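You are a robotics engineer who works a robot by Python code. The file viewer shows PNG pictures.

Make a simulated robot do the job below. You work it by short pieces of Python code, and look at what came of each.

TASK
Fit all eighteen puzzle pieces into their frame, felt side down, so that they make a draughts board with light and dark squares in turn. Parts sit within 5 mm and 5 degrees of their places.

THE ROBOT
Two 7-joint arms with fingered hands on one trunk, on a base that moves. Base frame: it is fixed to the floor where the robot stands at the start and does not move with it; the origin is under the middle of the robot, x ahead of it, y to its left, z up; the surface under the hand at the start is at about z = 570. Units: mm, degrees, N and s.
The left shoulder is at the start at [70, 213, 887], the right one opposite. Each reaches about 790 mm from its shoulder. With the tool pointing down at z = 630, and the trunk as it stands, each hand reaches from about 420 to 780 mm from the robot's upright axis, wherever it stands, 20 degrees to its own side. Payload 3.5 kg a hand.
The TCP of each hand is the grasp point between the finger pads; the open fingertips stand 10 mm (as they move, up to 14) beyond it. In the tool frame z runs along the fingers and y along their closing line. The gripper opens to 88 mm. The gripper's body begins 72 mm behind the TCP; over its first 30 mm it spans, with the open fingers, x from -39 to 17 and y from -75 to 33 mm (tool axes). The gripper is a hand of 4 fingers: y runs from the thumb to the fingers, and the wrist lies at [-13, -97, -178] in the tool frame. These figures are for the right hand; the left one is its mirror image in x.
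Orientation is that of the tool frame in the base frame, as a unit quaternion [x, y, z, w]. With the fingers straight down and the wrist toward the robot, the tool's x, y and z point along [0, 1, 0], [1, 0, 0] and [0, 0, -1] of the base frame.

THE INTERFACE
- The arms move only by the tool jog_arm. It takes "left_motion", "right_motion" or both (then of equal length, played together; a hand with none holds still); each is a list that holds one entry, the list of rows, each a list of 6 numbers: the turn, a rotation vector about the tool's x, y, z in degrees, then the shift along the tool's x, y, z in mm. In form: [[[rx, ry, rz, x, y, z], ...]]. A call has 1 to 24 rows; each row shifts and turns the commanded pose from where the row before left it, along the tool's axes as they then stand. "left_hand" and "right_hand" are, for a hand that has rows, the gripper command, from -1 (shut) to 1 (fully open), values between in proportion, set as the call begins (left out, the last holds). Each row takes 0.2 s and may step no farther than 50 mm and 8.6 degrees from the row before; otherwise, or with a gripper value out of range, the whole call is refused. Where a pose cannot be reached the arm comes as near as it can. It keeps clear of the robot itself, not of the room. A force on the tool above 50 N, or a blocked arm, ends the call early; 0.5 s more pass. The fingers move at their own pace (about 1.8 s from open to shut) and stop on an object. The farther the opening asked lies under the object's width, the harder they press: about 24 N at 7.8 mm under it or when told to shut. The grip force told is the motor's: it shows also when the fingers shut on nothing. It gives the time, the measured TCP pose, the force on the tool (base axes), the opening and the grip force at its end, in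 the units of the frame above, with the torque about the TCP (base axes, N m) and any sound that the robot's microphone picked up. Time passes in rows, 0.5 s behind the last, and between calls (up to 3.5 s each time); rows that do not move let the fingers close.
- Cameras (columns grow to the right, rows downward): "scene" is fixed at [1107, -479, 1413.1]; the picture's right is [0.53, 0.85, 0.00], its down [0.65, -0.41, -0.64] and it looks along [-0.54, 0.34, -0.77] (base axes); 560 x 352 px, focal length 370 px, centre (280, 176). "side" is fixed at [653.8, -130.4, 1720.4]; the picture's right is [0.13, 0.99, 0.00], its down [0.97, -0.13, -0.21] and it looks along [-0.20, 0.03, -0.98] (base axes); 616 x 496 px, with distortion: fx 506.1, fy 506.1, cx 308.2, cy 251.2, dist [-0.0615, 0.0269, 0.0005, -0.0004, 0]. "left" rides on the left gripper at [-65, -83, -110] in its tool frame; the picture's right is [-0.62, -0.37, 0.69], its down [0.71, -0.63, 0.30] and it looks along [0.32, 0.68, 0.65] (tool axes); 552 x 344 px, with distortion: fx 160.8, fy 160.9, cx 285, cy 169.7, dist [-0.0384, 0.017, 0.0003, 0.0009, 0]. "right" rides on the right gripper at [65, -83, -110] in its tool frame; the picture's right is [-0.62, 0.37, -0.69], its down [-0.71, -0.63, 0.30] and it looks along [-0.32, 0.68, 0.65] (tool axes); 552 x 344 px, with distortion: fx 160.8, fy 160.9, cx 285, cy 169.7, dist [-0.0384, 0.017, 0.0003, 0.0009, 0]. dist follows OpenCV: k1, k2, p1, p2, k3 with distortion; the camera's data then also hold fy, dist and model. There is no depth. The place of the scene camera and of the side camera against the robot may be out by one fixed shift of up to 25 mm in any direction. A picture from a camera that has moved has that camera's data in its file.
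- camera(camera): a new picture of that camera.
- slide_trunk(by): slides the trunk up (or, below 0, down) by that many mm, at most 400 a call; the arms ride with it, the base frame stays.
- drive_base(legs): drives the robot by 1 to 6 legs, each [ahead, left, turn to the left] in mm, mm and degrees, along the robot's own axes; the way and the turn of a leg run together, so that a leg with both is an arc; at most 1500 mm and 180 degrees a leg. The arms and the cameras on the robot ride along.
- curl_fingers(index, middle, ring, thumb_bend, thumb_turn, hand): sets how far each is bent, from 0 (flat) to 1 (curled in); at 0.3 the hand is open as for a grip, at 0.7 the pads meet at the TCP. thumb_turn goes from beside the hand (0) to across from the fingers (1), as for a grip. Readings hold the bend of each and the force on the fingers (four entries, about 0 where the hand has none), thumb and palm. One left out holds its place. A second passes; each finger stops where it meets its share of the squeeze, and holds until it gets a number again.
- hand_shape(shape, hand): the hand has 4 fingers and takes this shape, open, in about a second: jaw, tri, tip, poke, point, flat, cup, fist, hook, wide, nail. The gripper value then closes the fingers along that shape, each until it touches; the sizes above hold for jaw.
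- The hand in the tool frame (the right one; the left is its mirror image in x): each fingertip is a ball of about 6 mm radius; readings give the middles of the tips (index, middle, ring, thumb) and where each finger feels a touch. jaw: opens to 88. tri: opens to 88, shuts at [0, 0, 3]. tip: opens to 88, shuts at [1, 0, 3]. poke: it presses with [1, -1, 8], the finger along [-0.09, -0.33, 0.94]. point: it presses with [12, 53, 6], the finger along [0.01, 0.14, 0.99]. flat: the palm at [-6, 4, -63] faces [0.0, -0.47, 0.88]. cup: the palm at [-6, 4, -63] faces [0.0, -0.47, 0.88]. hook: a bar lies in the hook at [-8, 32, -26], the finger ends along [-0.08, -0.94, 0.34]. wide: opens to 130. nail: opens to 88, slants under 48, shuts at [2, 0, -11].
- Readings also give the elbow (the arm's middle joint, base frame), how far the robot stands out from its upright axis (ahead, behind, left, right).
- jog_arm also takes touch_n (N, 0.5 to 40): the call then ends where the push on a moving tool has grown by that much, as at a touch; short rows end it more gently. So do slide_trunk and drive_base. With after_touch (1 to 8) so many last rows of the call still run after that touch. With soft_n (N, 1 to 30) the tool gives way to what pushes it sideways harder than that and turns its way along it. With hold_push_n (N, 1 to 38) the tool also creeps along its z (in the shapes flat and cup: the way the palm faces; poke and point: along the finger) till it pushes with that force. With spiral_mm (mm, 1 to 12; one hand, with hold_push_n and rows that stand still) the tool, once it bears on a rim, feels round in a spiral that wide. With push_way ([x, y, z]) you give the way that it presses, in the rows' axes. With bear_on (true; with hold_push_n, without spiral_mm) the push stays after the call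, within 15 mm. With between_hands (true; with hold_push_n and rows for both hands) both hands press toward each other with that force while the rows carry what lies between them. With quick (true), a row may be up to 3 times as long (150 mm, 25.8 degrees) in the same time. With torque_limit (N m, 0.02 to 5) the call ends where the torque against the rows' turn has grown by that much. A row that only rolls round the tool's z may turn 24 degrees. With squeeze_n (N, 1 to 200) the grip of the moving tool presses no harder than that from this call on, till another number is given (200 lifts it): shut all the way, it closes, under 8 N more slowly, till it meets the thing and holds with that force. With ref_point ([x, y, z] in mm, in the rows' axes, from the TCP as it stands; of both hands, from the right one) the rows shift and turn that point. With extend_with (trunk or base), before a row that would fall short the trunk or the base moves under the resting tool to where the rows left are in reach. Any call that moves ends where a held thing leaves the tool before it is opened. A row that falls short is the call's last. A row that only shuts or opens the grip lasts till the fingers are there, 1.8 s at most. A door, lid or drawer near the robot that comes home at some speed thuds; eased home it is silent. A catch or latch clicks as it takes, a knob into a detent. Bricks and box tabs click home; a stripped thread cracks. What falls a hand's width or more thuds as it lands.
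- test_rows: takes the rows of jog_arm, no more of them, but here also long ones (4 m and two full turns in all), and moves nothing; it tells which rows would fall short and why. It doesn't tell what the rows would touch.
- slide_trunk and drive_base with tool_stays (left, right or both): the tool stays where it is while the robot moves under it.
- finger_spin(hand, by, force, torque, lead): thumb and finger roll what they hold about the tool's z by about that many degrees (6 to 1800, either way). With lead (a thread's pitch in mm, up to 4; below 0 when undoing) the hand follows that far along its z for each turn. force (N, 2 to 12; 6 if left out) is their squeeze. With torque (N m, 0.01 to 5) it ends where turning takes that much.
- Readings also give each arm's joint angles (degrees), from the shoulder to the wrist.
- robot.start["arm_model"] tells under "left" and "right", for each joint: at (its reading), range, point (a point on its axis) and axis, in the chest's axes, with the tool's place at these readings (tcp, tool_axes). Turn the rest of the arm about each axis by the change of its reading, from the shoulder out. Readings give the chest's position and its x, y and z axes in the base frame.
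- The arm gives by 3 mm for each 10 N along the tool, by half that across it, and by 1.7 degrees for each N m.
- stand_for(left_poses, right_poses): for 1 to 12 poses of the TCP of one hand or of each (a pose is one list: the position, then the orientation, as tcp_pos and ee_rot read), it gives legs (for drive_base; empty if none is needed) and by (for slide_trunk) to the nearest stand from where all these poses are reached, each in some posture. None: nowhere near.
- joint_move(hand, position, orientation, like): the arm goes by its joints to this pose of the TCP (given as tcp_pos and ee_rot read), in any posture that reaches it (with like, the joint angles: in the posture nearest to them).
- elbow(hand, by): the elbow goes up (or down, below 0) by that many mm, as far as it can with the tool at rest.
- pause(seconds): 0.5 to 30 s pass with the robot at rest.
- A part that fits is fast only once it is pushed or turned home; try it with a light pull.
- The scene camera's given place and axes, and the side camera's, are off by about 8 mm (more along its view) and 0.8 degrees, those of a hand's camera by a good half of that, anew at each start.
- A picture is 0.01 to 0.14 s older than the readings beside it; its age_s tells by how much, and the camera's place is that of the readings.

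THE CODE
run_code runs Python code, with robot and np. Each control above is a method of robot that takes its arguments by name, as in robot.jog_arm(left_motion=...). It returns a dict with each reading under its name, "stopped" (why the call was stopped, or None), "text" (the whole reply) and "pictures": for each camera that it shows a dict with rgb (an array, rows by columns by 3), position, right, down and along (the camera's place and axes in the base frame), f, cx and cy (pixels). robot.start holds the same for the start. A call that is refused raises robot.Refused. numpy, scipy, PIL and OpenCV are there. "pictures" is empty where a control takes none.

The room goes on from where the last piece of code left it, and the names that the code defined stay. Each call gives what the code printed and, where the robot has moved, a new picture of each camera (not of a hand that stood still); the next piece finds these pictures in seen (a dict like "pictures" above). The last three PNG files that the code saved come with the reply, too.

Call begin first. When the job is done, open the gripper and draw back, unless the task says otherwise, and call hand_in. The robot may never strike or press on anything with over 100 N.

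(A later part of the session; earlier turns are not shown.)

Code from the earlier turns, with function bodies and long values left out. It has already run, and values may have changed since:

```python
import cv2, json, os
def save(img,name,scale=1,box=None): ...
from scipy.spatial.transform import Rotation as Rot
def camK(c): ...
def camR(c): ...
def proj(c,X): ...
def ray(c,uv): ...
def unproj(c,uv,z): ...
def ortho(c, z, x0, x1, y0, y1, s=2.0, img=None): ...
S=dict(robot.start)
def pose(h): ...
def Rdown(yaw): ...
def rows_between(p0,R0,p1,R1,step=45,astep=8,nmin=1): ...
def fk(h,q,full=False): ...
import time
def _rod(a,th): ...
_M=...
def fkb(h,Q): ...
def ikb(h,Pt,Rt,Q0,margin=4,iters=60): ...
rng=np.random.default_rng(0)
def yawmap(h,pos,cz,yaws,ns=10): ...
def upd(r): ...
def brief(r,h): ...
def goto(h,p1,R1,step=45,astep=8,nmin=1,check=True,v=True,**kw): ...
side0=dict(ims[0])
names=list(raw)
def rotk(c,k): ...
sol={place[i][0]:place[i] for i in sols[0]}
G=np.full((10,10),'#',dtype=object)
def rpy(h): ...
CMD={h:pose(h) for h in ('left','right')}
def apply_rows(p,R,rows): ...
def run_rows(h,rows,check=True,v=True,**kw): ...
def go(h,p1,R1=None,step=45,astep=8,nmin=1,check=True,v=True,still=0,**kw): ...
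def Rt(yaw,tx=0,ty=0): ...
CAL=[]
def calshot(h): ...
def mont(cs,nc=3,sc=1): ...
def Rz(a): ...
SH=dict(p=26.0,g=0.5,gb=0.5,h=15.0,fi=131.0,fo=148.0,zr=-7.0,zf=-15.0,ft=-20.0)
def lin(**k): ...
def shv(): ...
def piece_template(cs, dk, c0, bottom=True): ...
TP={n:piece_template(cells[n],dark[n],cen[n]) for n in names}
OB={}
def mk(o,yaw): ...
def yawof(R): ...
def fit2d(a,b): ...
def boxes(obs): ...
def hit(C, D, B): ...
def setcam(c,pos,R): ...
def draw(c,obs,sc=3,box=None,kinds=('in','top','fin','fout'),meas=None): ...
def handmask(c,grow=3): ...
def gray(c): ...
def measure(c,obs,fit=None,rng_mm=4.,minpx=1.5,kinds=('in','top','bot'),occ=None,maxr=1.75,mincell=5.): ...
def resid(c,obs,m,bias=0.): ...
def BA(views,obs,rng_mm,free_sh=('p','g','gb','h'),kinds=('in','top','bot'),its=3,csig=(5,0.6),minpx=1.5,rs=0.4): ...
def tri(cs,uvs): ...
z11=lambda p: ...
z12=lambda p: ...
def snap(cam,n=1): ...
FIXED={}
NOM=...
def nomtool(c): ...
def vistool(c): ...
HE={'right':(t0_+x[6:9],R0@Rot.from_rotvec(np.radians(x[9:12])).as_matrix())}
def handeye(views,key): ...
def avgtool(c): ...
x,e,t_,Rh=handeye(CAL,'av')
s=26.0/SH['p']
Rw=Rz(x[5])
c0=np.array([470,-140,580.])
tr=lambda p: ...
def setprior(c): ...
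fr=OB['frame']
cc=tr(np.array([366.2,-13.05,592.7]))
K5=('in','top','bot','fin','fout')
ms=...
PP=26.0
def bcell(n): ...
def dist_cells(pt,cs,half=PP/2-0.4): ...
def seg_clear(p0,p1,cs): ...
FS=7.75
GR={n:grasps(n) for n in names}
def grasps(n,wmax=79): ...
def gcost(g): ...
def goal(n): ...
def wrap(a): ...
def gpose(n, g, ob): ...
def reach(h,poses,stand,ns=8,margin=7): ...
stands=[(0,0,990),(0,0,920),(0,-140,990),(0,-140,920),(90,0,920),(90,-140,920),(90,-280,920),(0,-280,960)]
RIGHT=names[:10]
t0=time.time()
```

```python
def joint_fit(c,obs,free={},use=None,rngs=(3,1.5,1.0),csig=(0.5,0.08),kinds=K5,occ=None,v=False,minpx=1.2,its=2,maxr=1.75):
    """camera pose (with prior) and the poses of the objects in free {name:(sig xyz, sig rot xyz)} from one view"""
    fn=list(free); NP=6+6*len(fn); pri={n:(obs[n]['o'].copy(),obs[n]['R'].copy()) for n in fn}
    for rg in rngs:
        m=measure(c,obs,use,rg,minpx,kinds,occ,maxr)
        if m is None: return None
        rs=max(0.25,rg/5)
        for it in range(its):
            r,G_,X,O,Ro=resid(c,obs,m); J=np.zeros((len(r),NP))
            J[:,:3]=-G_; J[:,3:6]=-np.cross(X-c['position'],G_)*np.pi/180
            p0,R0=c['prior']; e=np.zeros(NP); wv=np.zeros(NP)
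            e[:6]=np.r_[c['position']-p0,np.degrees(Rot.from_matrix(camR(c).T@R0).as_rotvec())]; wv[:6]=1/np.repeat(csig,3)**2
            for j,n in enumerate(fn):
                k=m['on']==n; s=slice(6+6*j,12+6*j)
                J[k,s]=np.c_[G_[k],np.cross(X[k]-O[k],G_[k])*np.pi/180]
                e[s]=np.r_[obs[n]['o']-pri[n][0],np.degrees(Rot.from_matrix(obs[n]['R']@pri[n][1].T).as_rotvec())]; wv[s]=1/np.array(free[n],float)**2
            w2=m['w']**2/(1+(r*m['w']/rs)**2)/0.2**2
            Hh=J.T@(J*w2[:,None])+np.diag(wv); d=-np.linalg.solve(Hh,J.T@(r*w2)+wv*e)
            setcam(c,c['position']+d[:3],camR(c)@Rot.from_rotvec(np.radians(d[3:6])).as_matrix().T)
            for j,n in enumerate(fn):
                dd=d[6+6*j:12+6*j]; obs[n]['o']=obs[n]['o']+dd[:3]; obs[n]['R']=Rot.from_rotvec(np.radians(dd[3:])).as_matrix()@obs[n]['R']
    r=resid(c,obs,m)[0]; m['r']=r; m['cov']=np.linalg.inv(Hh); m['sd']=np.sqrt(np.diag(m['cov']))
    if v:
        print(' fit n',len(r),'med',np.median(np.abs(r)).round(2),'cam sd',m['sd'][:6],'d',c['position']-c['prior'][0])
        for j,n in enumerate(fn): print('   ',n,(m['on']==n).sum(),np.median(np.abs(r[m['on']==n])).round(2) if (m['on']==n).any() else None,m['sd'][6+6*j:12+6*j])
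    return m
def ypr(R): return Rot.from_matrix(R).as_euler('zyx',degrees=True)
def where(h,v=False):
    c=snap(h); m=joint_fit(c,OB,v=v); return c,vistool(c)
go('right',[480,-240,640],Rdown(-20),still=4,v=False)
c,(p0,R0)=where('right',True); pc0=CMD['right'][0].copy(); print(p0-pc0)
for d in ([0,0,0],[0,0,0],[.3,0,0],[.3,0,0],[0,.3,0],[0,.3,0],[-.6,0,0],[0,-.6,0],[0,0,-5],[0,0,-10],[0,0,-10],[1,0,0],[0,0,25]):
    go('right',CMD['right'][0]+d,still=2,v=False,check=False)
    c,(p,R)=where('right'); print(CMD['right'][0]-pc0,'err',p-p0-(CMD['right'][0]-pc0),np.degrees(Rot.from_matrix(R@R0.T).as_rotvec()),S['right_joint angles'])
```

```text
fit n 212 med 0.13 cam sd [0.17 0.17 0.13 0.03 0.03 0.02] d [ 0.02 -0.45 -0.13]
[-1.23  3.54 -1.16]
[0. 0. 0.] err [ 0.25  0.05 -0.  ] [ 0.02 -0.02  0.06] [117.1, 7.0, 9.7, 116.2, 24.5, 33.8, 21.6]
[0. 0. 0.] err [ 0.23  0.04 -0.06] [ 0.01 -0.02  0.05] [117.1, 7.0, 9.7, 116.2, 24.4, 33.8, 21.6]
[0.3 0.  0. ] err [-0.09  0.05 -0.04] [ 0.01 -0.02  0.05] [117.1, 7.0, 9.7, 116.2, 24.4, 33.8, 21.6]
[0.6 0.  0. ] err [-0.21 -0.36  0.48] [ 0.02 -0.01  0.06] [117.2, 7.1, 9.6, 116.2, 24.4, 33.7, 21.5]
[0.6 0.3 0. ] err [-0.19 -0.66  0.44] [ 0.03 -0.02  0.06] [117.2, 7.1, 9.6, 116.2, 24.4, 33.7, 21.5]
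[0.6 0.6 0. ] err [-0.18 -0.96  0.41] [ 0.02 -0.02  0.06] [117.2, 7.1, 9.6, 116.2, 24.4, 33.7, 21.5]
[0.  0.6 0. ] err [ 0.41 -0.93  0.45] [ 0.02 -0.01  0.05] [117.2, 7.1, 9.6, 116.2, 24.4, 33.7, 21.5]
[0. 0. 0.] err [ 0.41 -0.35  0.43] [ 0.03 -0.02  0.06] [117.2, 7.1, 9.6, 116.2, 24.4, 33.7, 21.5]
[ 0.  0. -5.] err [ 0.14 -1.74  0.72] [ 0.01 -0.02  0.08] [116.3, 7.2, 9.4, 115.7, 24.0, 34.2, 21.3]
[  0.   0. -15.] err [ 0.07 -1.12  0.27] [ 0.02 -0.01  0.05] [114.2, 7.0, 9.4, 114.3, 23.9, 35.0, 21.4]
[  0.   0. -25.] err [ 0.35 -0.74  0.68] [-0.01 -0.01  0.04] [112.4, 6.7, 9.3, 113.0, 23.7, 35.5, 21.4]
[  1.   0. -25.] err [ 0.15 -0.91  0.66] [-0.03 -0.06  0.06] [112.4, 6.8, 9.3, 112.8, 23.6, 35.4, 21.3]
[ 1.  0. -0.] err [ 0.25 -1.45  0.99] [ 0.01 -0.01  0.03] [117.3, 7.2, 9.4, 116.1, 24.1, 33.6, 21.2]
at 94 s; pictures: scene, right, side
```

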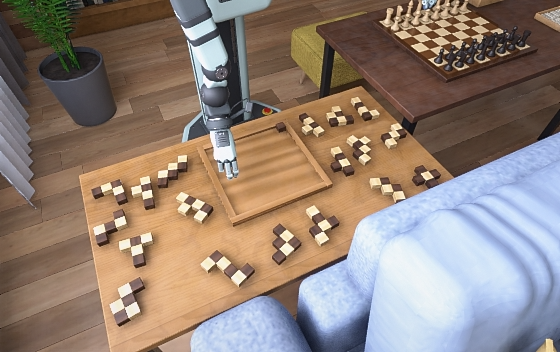

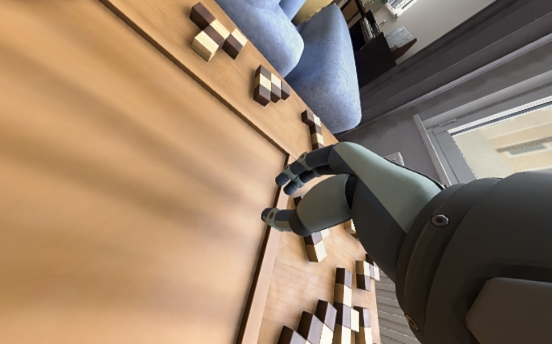

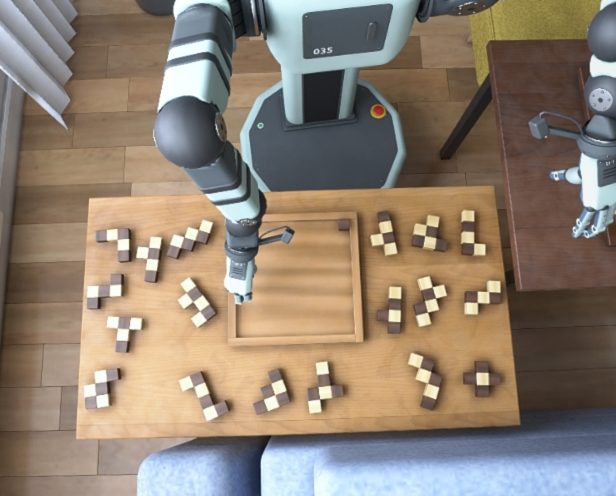

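```python
stands=[(0,0,990),(0,0,920),(0,-140,990),(0,-140,920),(90,0,920),(90,-140,920),(90,-280,920),(0,-280,960)]
for n in names:
    h='right' if n in RIGHT else 'left'
    pk=[gpose(n,g,OB[n]) for g in GR[n]]; pl=[gpose(n,g,goal(n)) for g in GR[n]]
    rs=np.array([reach(h,pk+pl,s_) for s_ in stands]); k=len(pk)
    for i,g in enumerate(GR[n]):
        g['rp']=rs[:,i]; g['rl']=rs[:,k+i]; g['py']=pk[i][1]; g['ly']=pl[i][1]
        sg=1 if h=='right' else -1
        ex=lambda y:max(0,abs(wrap(y*sg-10))-100)/70
        g['rc']=(2.0 if not(g['rp'].any() and g['rl'].any()) else 0.4*(g['rp'].sum()<2)+0.4*(g['rl'].sum()<2))+ex(g['py'])*0.8+ex(g['ly'])*0.8
idx={n:i for i,n in enumerate(names)}
adj={}
for n in names:
    A_=[]
    for dv in ((1,0),(-1,0),(0,1),(0,-1)):
        m=0; wall=False
        for a,b in sol[n][4]:
            a2,b2=a+dv[0],b+dv[1]
            if not(0<=a2<10 and 0<=b2<10) or G[a2,b2]=='#': wall=True
            elif G[a2,b2]!=n: m|=1<<idx[G[a2,b2]]
        A_.append((m,wall))
    adj[n]=A_
def solve_order(done=(),wd=1.5,wt=1.0):
    NS=1<<18; St=np.arange(NS); C=np.zeros((18,NS),np.float32); GI=np.zeros((18,NS),np.int8)
    for n in names:
        cs=[]
        for g in GR[n]:
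            m=sum(1<<idx[b] for b in g['blk'] if b!='#')
            cs.append(gcost(g)*0.7+g['rc']+wd*(((St&m)>0)|('#' in g['blk'])))
        cs=np.array(cs); GI[idx[n]]=cs.argmin(0); c_=cs.min(0)
        for ax in (0,2):
            b=[np.where((St&adj[n][ax+j][0])>0,1.,0.7*adj[n][ax+j][1]) for j in (0,1)]
            c_=c_+wt*b[0]*b[1]
        C[idx[n]]=c_
    F=np.full(NS,1e9); F[NS-1]=0; pc=np.array([bin(i).count('1') for i in range(NS)]); nxt=np.zeros(NS,int)
    for k in range(17,-1,-1):
        s=St[pc==k]; v=np.array([np.where(s>>i&1,1e9,C[i,s]+F[s|1<<i]) for i in range(18)]); F[s]=v.min(0); nxt[s]=v.argmin(0)
    s=sum(1<<idx[n] for n in done); print('cost',F[s]); out=[]
    while s!=NS-1:
        i=nxt[s]; n=names[i]; g=GR[n][GI[i,s]]
        tight=''.join('xy'[ax//2] for ax in (0,2) if all((s&adj[n][ax+j][0]) or adj[n][ax+j][1] for j in (0,1)))
        print('%-3s g%d u%3d w%d lat%4.0f lon%4.0f pick %4.0f %s place %4.0f %s drop:%s tight:%s'%(n,GI[i,s],g['ui']*90,g['w'],g['lat'],g['lon'],g['py'],''.join('#' if x else '.' for x in g['rp']),g['ly'],''.join('#' if x else '.' for x in g['rl']),[b for b in g['blk'] if b=='#' or s>>idx[b]&1],tight))
        out.append((n,GI[i,s])); s|=1<<i
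    return out
o1=solve_order(wd=1.5,wt=1); o2=solve_order(wd=0.3,wt=1)
```

```text
cost 24.12711447943002
L   g0 u 90 w25 lat  -0 lon  -5 pick -102 #######. place   84 ..#..### drop:[] tight:
V   g0 u  0 w25 lat   5 lon -16 pick   87 ######## place   -6 ######.. drop:[] tight:x
Z2  g9 u  0 w51 lat  26 lon -13 pick  -11 ######## place   -6 ######## drop:[] tight:
Z1  g2 u 90 w77 lat   0 lon   0 pick   85 ..###### place   84 #######. drop:[] tight:
Q   g0 u 90 w51 lat   0 lon  -9 pick  -88 ....###. place   84 #######. drop:[] tight:
R   g2 u270 w77 lat  -0 lon   9 pick  -19 ####.### place  -96 ######## drop:[] tight:x
T   g0 u  0 w25 lat  13 lon   0 pick   79 ...#.### place   -6 ####...# drop:[] tight:
Y1  g2 u  0 w51 lat  10 lon  -8 pick -102 ######## place   -6 #.##...# drop:[] tight:x
K   g11 u270 w25 lat -25 lon  -9 pick   -0 ....##.. place  -96 ##..#... drop:[] tight:x
W   g1 u180 w51 lat -13 lon -13 pick   65 #####..# place  174 ####.### drop:[] tight:y
S   g3 u270 w25 lat  -7 lon   0 pick  -74 ....###. place  -96 ##..#... drop:[] tight:
F   g0 u 90 w25 lat   4 lon  -9 pick  120 .####### place   84 ######## drop:['Z1', 'S'] tight:xy
A   g0 u  0 w51 lat   4 lon  -4 pick   13 .#.####. place   -6 ######## drop:[] tight:x
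Y3  g1 u270 w25 lat -11 lon  -5 pick   79 #.##.### place  -96 ..###### drop:[] tight:y
X   g0 u  0 w77 lat   0 lon   0 pick   -9 ....##.. place   -6 ..##..## drop:[] tight:
Y2  g0 u270 w51 lat   4 lon   8 pick   92 ..##.### place  -96 ..##.### drop:[] tight:xy
H   g0 u270 w51 lat -13 lon  -9 pick  -84 #######. place  -96 ..##.### drop:['A', 'Y2'] tight:xy
M   g0 u 90 w51 lat  -0 lon  -4 pick   63 ....###. place   84 ......#. drop:['X', 'S'] tight:xy
cost 17.09055194724351
Y2  g0 u270 w51 lat   4 lon   8 pick   92 ..##.### place  -96 ..##.### drop:[] tight:
L   g0 u 90 w25 lat  -0 lon  -5 pick -102 #######. place   84 ..#..### drop:[] tight:
V   g0 u  0 w25 lat   5 lon -16 pick   87 ######## place   -6 ######.. drop:[] tight:x
Z2  g0 u  0 w25 lat  -3 lon   0 pick  -11 ######## place   -6 ######## drop:['V'] tight:
Z1  g0 u  0 w25 lat  -3 lon   0 pick   -5 ######.# place   -6 ######.. drop:['L'] tight:
Q   g0 u 90 w51 lat   0 lon  -9 pick  -88 ....###. place   84 #######. drop:[] tight:
F   g0 u 90 w25 lat   4 lon  -9 pick  120 .####### place   84 ######## drop:['Z1'] tight:
A   g0 u  0 w51 lat   4 lon  -4 pick   13 .#.####. place   -6 ######## drop:[] tight:
R   g2 u270 w77 lat  -0 lon   9 pick  -19 ####.### place  -96 ######## drop:[] tight:x
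T   g0 u  0 w25 lat  13 lon   0 pick   79 ...#.### place   -6 ####...# drop:[] tight:
Y1  g2 u  0 w51 lat  10 lon  -8 pick -102 ######## place   -6 #.##...# drop:[] tight:x
K   g3 u270 w77 lat  -7 lon  17 pick   -0 ##..##.. place  -96 ....#... drop:['Q'] tight:x
X   g0 u  0 w77 lat   0 lon   0 pick   -9 ....##.. place   -6 ..##..## drop:['Y2'] tight:
H   g0 u270 w51 lat -13 lon  -9 pick  -84 #######. place  -96 ..##.### drop:['A', 'Y2'] tight:xy
M   g0 u 90 w51 lat  -0 lon  -4 pick   63 ....###. place   84 ......#. drop:['X'] tight:
S   g1 u270 w25 lat   0 lon   0 pick  -74 ....##.. place  -96 ##..#... drop:['F', 'M', 'K'] tight:xy
Y3  g0 u270 w51 lat   4 lon   8 pick   79 #.##.### place  -96 .####### drop:[] tight:y
W   g0 u  0 w51 lat -13 lon -13 pick -115 ######## place   -6 #.##...# drop:['Y1', 'S', 'M'] tight:xy
at 94 s; pictures: none, as the robot has not moved
```

```python
go('right',[400,-480,760],Rdown(-30))
r=upd(robot.hand_shape(shape='tri',hand='left'))
CMD['left']=pose('left')
go('left',[480,200,720],Rdown(0),left_hand=-0.42,still=4)
CALL=[]
for p_,R_ in (([480,200,680],Rt(0)),([500,120,670],Rt(0,15,0)),([560,100,670],Rt(10,-15,0)),([600,180,670],Rt(0,0,-15)),([480,260,670],Rt(40,0,0)),([450,200,670],Rt(75,0,0)),([480,120,680],Rt(30,10,-15)),([500,200,680],Rt(-40,0,0)),([480,180,670],Rt(-80,0,0)),([480,60,680],Rt(-90,10,0)),([500,-40,680],Rt(-70,0,-15)),([520,-60,670],Rt(-40,15,0)),([520,-60,670],Rt(-20,-15,10)),([500,20,680],Rt(0,10,15))):
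    try:
        go('left',p_,R_,still=4,v=False); CALL.append(snap('left'))
    except RuntimeError as e: print(p_,str(e)[:150])
print(len(CALL),S['left_joint angles'])
save(mont([draw(c,OB,1) for c in CALL][:12]),'a.png')
```

```text
right stop: None pos [399.5, -477.0, 755.8] F [0.0, -0.3, -0.3] gap 25.5 gf 0.2 t 96.0
left stop: None pos [482.8, 198.2, 720.3] F [-0.2, -0.1, 0.0] gap 24.7 gf 0.1 t 99.7
14 [106.2, -9.2, 51.1, 84.5, 65.0, 6.9, -1.0]
at 126 s; pictures: scene, right, left, side, a.png
```

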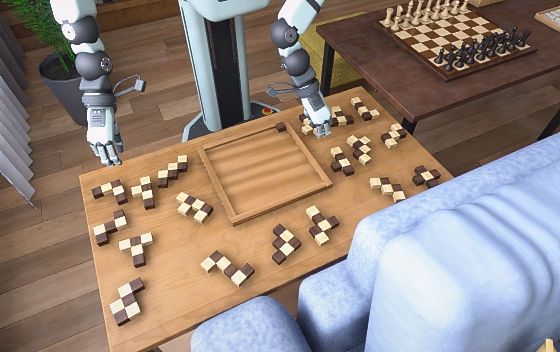

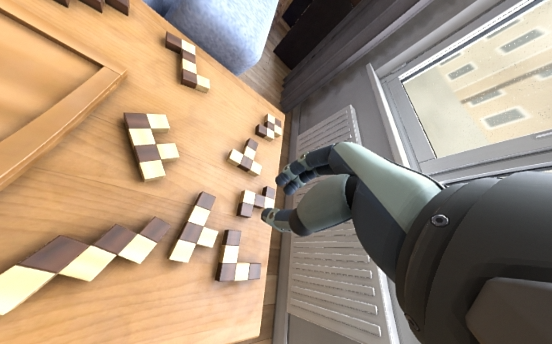

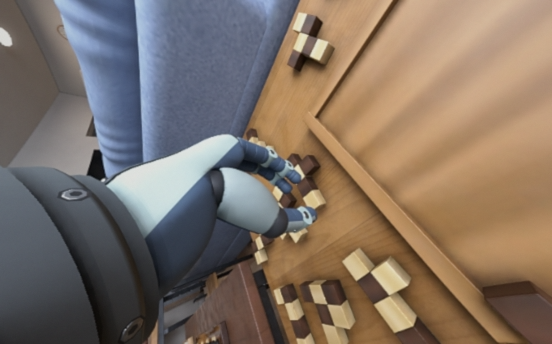

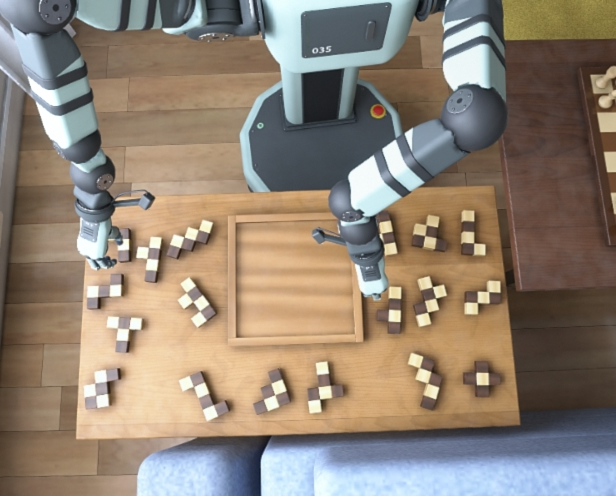

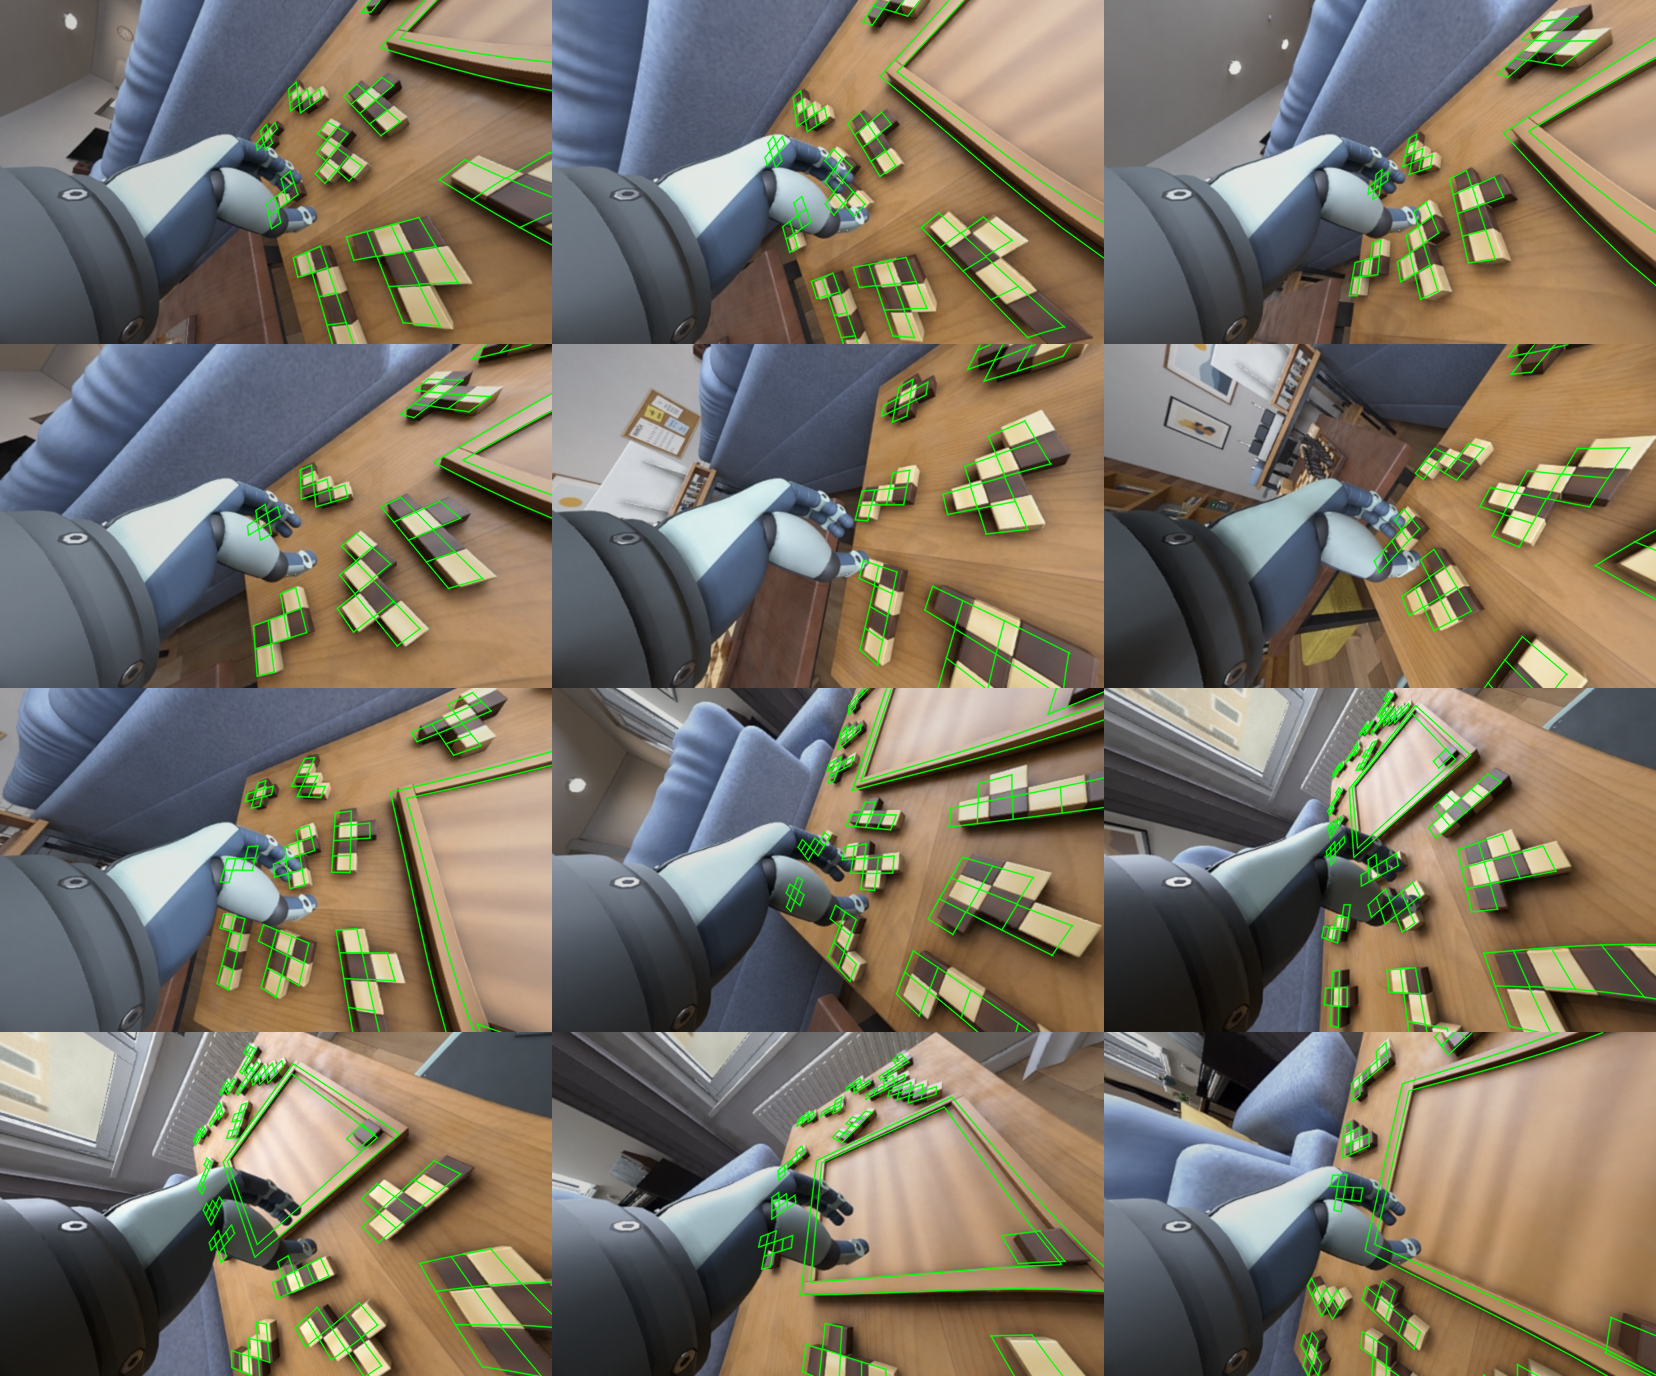

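```python
def handmask(c,grow=3):
    H,W=c['rgb'].shape[:2]; m=np.zeros((H,W),np.uint8)
    if c['name'] not in('right','left'): 
        return c.get('mask',m)
    fx=(lambda p:np.array(p,float)) if c['name']=='right' else (lambda p:np.array(p,float)*[-1,1]+np.array([574,0])+[0,1]*((np.array(p,float)[...,1:2]-215)*0.07))
    body=[(302,152),(345,139),(388,154),(445,181),(600,160),(600,360),(418,350),(392,295),(355,258),(348,224),(310,239),(292,228),(298,200),(310,185),(300,175)]
    cv2.fillPoly(m,[fx(body).astype(np.int32)],1)
    gap=c.get('gap',25.); s=np.clip((gap-25)/63,-0.45,1)
    th=np.array([268,215])+s*np.array([-17,36]); i1=np.array([281,180])+s*np.array([12,-17]); i2=np.array([290,189])+s*np.array([9,-17])
    L=lambda a,b,w:cv2.line(m,tuple(map(int,fx(a))),tuple(map(int,fx(b))),1,w)
    thk=th+[8,2-s*14]
    L(th,thk,17+int(max(s,0)*5)); L(thk,(305,219),24); L(i1,i1+[16,-15+s*9],14); L(i1+[16,-15+s*9],(325,152),18); L(i2,i2+[14,-13+s*8],13); L(i2+[14,-13+s*8],(330,170),15)
    if grow: m=cv2.dilate(m,cv2.getStructuringElement(cv2.MORPH_ELLIPSE,(2*grow+1,2*grow+1)))
    return m
NOM['left']=(np.mean([c['meas'][1].T@(c['nom'][0]-c['meas'][0]) for c in CALL],0),Rot.from_matrix([c['nom'][1]@c['meas'][1] for c in CALL]).mean().as_matrix())
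print(NOM['left'][0])
for c in CALL:
    m=joint_fit(c,OB,rngs=(10,8,6,4),csig=(6,0.7),kinds=('in','top'))
    m=joint_fit(c,OB,rngs=(3,2,1),csig=(6,0.7)); c['av']=avgtool(c); print(len(m['r']),np.median(np.abs(m['r'])).round(2),end='; ')
x,e,t_,Rh=handeye(CALL,'av'); print(x,e.std(0),t_); print(e)
def showmask(c):
    im=draw(c,OB,2); cs,_=cv2.findContours(cv2.resize(handmask(c),None,fx=2,fy=2,interpolation=cv2.INTER_NEAREST),cv2.RETR_LIST,cv2.CHAIN_APPROX_NONE); cv2.drawContours(im,cs,-1,(255,0,0),1); return im
save(showmask(CALL[3]),'a.png')
```

```text
[ -65.75  -83.08 -109.83]
258 0.13; 238 0.1; 209 0.08; 205 0.11; 173 0.12; 144 0.1; 319 0.09; 300 0.15; 247 0.16; 306 0.12; 237 0.1; 289 0.13; 237 0.11; 251 0.12; [-0.05  1.07  1.33  0.06  0.02 -0.02  7.01  2.77  1.87  0.26 -0.44  0.2  -0.11] [0.27 0.35 0.43 0.06 0.05 0.04] [ -58.73  -80.31 -107.96]
[[ 0.23  0.03  0.47 -0.08 -0.03 -0.03]
 [ 0.18 -0.44  0.41 -0.02 -0.06 -0.03]
 [-0.09 -0.01  0.09  0.03  0.12  0.03]
 [-0.67 -0.48 -0.3  -0.05  0.04  0.03]
 [-0.34  0.14 -0.41 -0.07 -0.07  0.05]
 [ 0.05  0.27  0.07  0.02  0.04 -0.11]
 [ 0.33  0.45  0.09  0.07 -0.01  0.01]
 [ 0.21 -0.18 -1.03  0.05 -0.04  0.04]
 [ 0.26  0.41 -0.53 -0.03  0.02  0.01]
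 [-0.01  0.31  0.14 -0.04  0.02 -0.01]
 [-0.04 -0.79  0.34  0.09 -0.09 -0.03]
 [ 0.24  0.17  0.27 -0.02  0.    0.02]
 [-0.29 -0.06 -0.17  0.08  0.01 -0.01]
 [-0.04  0.17  0.57 -0.06 -0.04  0.07]]
at 126 s; pictures: a.png
```

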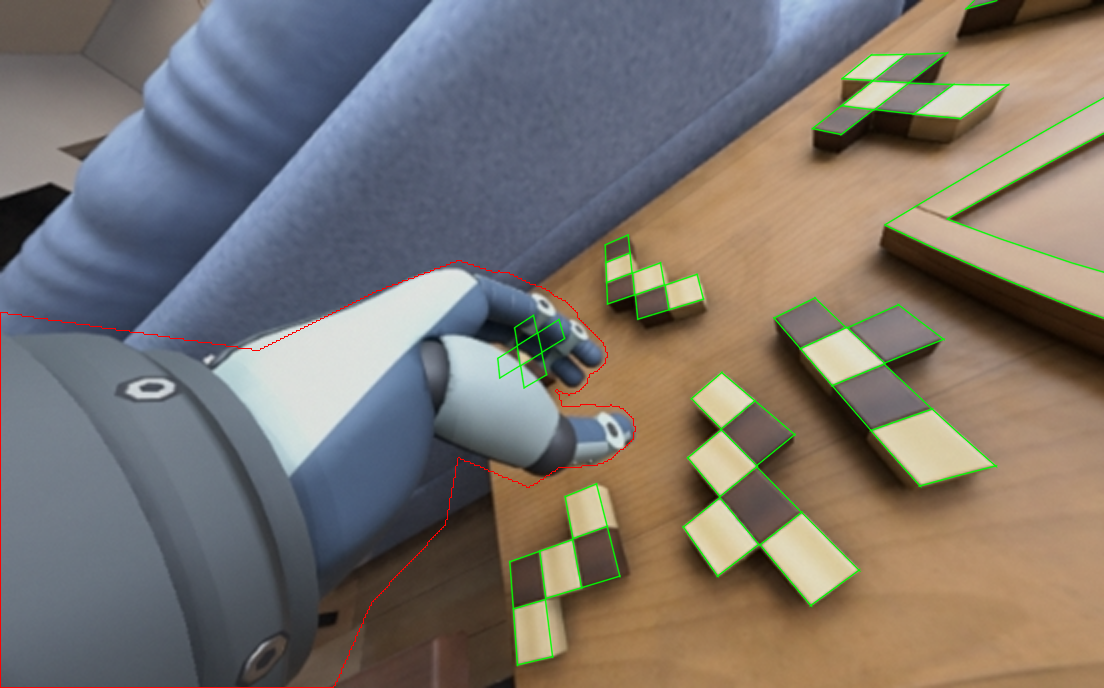

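```python
def he_only(views):
    ts=[];Rs=[]
    for c in views:
        p,R=avgtool(c); ts.append(R.T@(c['position']-p)); Rs.append(camR(c)@R)
    return np.mean(ts,0),Rot.from_matrix(Rs).mean().as_matrix()
HE['left']=he_only(CALL); print(HE['left'][0])
for c in CALL: setprior(c)
for rg in (1.5,1.2): ms=BA(CAL+CALL+[side0],OB,rg,free_sh=('g','gb','h','fi','fo','zr'),kinds=K5,csig=(0.5,0.08),minpx=1.2,rs=0.3)
HE['left']=he_only(CALL); HE['right']=he_only(CAL); print(HE['left'][0],HE['right'][0]); FIXED['side']=(side0['position'].copy(),camR(side0))
import copy
OB0=copy.deepcopy(OB)
def tips_img(c,sc=8):
    h=c['name']; p,R=vistool(c); T_=np.array(S[h+'_fingertips'])[[0,1,3]]; X=p+T_@R.T; uv=proj(c,X)
    box=(240,140,350,250); im=cv2.resize(c['rgb'][box[1]:box[3],box[0]:box[2]],None,fx=sc,fy=sc,interpolation=cv2.INTER_CUBIC)
    for u,x in zip(uv,X):
        u=(u-box[:2]+.5)*sc-.5; cv2.circle(im,(int(u[0]),int(u[1])),int(6*c['f']/np.linalg.norm(x-c['position'])*sc),(255,0,0),1)
    return im
save(np.hstack([tips_img(CALL[3],6),tips_img(CAL[11],6)]),'a.png')
def touch_test(h,xy,yaw,zs):
    go(h,[*xy,zs+45],Rdown(yaw),still=2,v=False); go(h,[*xy,zs+17],still=2,v=False)
    c,(p,R)=where(h); print('vis',p,'cmd',CMD[h][0])
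    r=go(h,[*xy,zs+5],step=1,touch_n=2.0); c,(p,R)=where(h); r=upd(robot.pause(seconds=1))
    print('vis',p,'F',r[h+'_ft_force'],r[h+'_fingertips'],r[h+'_finger forces'])
    return p
p=touch_test('left',[500,-60],-20,581)
go('left',CMD['left'][0]+[0,0,50])
```

```text
[ -59.17  -80.25 -106.64]
rng 1.5 med [0.09 0.09 0.09 0.12 0.1  0.11 0.11 0.15 0.11 0.13 0.11 0.11 0.11 0.09 0.09 0.14 0.1  0.13 0.09 0.12 0.09 0.11 0.12 0.12 0.1  0.13 0.14 0.1  0.11 0.09 0.08
 0.12 0.12 0.1  0.08 0.14 0.15 0.12 0.12 0.11 0.09 0.1  0.11] {'g': 0.42, 'gb': 0.81, 'h': 17.36, 'fi': 130.58, 'fo': 147.71, 'zr': -8.91} z 587.26 599.05 {'right': 0.01, 'left': 0.03, 'side': 0.01, 'scene': 0.0}
rng 1.2 med [0.09 0.09 0.09 0.12 0.1  0.11 0.11 0.15 0.11 0.13 0.11 0.11 0.11 0.09 0.09 0.15 0.1  0.14 0.1  0.12 0.09 0.11 0.12 0.12 0.1  0.13 0.14 0.1  0.12 0.09 0.07
 0.12 0.12 0.1  0.08 0.13 0.15 0.12 0.12 0.11 0.09 0.1  0.11] {'g': 0.42, 'gb': 0.81, 'h': 17.36, 'fi': 130.59, 'fo': 147.71, 'zr': -8.93} z 587.26 599.07 {'right': 0.01, 'left': 0.03, 'side': 0.01, 'scene': 0.0}
[ -59.09  -80.27 -106.73] [  65.42  -86.97 -114.16]
vis [504.74 -61.5  597.89] cmd [500. -60. 598.]
left stop: stopped in row 10 (left hand): the force on the tool changed by as much as was asked; the commanded pose now lies on the row's line, as far along as the tool got pos [505.2, -61.0, 591.8] F [0.0, 0.1, -0.2] gap 24.7 gf 0.1 t 130.0
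vis [504.38 -61.26 592.76] F [0.1, -0.6, 0.1] [[-6.8, 18.3, 3.0], [6.9, 18.6, 3.0], [21.1, -6.4, -45.6], [0.4, -19.2, 2.9]] [0.0, 0.0, 0.0, 0.0, 0.1, 0.0]
left stop: None pos [503.0, -61.7, 640.4] F [0.6, -1.0, -0.3] gap 24.7 gf 0.0 t 131.9
at 132 s; pictures: scene, left, side, a.png
```

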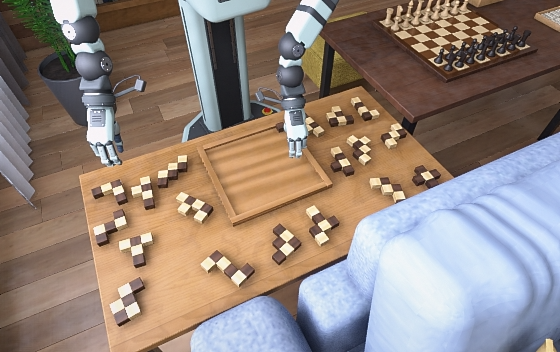

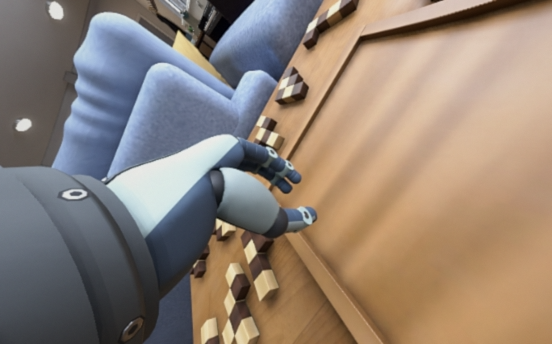

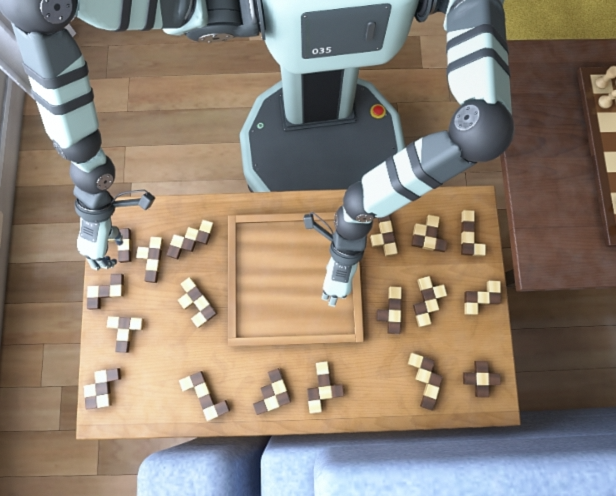

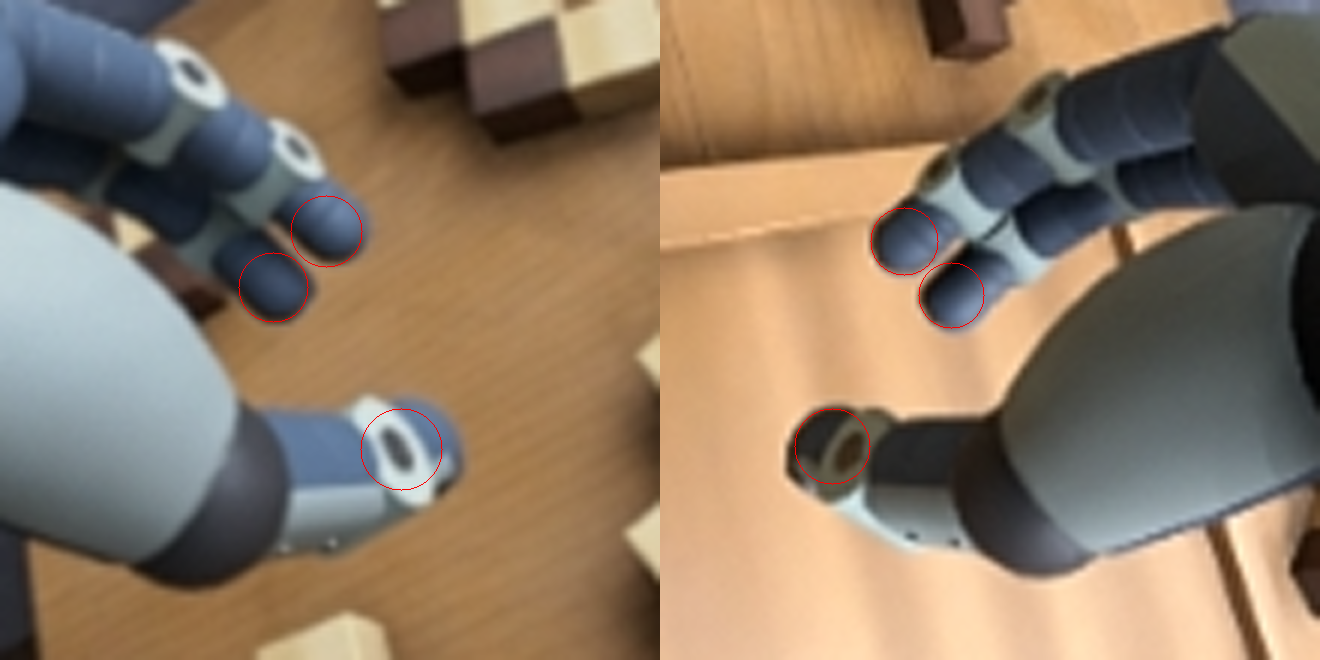

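```python
def where(h,v=False,sync=True):
    c=snap(h); m=joint_fit(c,OB,v=v); c['m']=m; T_=vistool(c)
    if sync: CMD[h]=(T_[0].copy(),T_[1].copy())
    return c,T_
def rel(h,d,still=3,**kw):
    return go(h,CMD[h][0]+d,still=still,v=False,check=False,**kw)
def static_touch(h,xy,yaw,z0):
    where(h); go(h,[*xy,z0+20],Rdown(yaw),still=2,v=False); where(h); go(h,[*xy,z0],Rdown(yaw),still=2,v=False)
    for i in range(12):
        r=rel(h,[0,0,-0.8],still=5); c,(p,R)=where(h,sync=False); F=np.array(r[h+'_ft_force'])
        print(p,F,r[h+'_finger forces'],np.array(r[h+'_fingertips'])[[0,1,3],2])
        if F[2]>3: break
    rel(h,[0,0,50])
static_touch('left',[500,-60],-20,595)
```

```text
[500.02 -60.16 594.31] [0.  0.6 0.2] [0.1, 0.1, 0.0, 0.0, 0.0, 0.0] [3.  3.  2.9]
[500.02 -60.17 594.38] [ 0.2  0.2 -0.4] [0.1, 0.0, 0.1, 0.1, 0.0, 0.0] [3.  3.  2.9]
[500.47 -59.39 593.55] [ 0.6 -0.8 -0.1] [0.0, 0.0, 0.0, 0.0, 0.1, 0.1] [3.  3.  2.9]
[500.23 -59.34 592.7 ] [-0.2  1.   0.1] [0.1, 0.0, 0.1, 0.0, 0.0, 0.0] [3.  3.  2.9]
[500.19 -59.43 592.31] [ 0.3 -0.2  1.4] [0.1, 0.4, 0.1, 0.1, 0.9, 0.0] [3.  3.  2.9]
[500.11 -59.48 592.23] [-0.4  0.7  2.1] [0.0, 0.8, 0.1, 0.0, 1.6, 0.0] [3.  3.  2.9]
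[500.32 -59.41 592.11] [-0.4  0.2  3.9] [0.1, 0.7, 0.0, 0.0, 3.7, 0.0] [3.  3.  3.2]
at 144 s; pictures: scene, left, side
```

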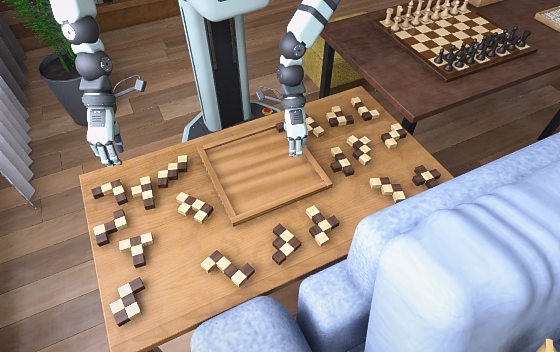

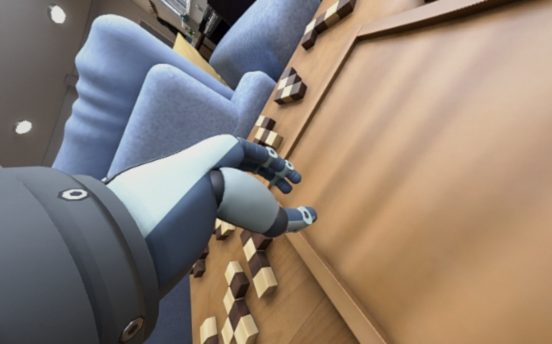

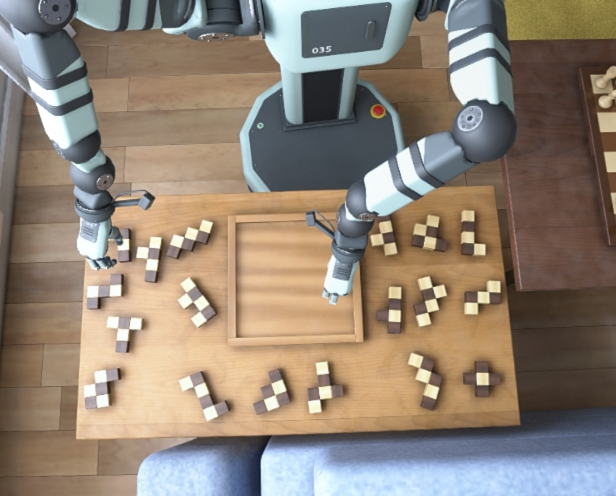

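```python
TIPB={'left':10.8,'right':9.8}     # lowest point of the tips below the TCP
ZT=OB['L']['o'][2]; ZB=OB['frame']['o'][2]
def gcmd(gap): return float(np.clip(gap/44-1,-1,1))
PLAN=(1.5,1.5,0.01,0.01,0.01,2.)
def look(h,free=(),v=False,sync=True,rngs=(3,1.5,1.0)):
    c=snap(h); m=joint_fit(c,OB,free={n:PLAN for n in free},v=v,rngs=rngs); c['m']=m; T_=vistool(c)
    for n in free: OB[n]['R']=Rz(yawof(OB[n]['R']))
    if sync: CMD[h]=(T_[0].copy(),T_[1].copy())
    return c,T_
def pick_clear(n,g,op=6):
    ob=OB[n]; Rb=ob['R']@Rz(-90*sol[n][1]); out=(99,None)
    for p,d in g['tips']:
        for t in (0,op):
            X=ob['o']+Rb@np.r_[p+d*t-bcell(n).mean(0),0]
            for m,o2 in OB.items():
                if m==n or m=='frame': continue
                dd=dist_cells((o2['R'].T@(X-o2['o']))[:2],TP[m]['cells']*PP)-6.5
                if dd<out[0]: out=(round(dd,1),m)
    return out
def approach(h,n,g,depth=9.7,op=12,hover=True):
    gap=min(g['w']+op,88)
    print('clear',pick_clear(n,g,op/2))
    p,yw=gpose(n,g,OB[n]); dz=TIPB[h]-depth
    if hover: go(h,p+[0,0,45],Rdown(yw),still=2,v=False,**{h+'_hand':gcmd(gap)})
    look(h,[n]); p,yw=gpose(n,g,OB[n])
    go(h,p+[0,0,TIPB[h]+6],Rdown(yw),step=15,still=2,v=False,**{h+'_hand':gcmd(gap)})
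    c,(pt,R)=look(h,[n]); p,yw=gpose(n,g,OB[n]); print('above err',pt-p-[0,0,TIPB[h]+6],wrap(yawof(R@Rdown(0).T)-yw).round(2),'gap',S[h+'_finger_gap'])
    go(h,p+[0,0,TIPB[h]+1],Rdown(yw),step=5,still=2,v=False)
    c,(pt,R)=look(h,[n]); p,yw=gpose(n,g,OB[n])
    r=go(h,p+[0,0,dz],Rdown(yw),step=3,still=2,v=False,touch_n=4)
    if r['stopped']: print('STOP',r['stopped']); return c,False
    for i in range(3):
        c,(pt,R)=look(h,[n]); p,yw=gpose(n,g,OB[n]); e=p+[0,0,dz]-pt
        if np.abs(e[:2]).max()<0.8 and abs(e[2])<0.4: break
        go(h,p+[0,0,dz],Rdown(yw),still=2,v=False,check=False)
    print('at err',-e,ypr(R@Rdown(yw).T),S[h+'_finger forces'])
    return c,True
def zoom(c,obs=None,sc=4,w=130):
    cx=270 if c['name']=='right' else 305
    return draw(c,OB if obs is None else obs,sc,(cx-w,200-w+10,cx+w,min(200+w-10,344)))
n='L'; g=GR[n][1]; h='left'
go(h,[480,150,670],Rdown(30))
c,ok=approach(h,n,g); print(S['left_joint angles'])
save(zoom(c),'a.png')
```

```text
left stop: None pos [481.7, 152.8, 672.9] F [-0.6, 1.3, 0.6] gap 24.6 gf 0.1 t 145.5
clear (np.float64(22.7), 'R')
above err [-0.43 -0.91 -0.62] -0.32 gap 35.4
at err [-0.42 -0.18  0.11] [-0.27 -0.02 -0.27] [0.1, 0.0, 0.0, 0.0, 0.1, 0.0]
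[99.0, 9.4, 29.5, 102.2, 66.5, 10.6, 78.6]
at 151 s; pictures: scene, left, side, a.png
```

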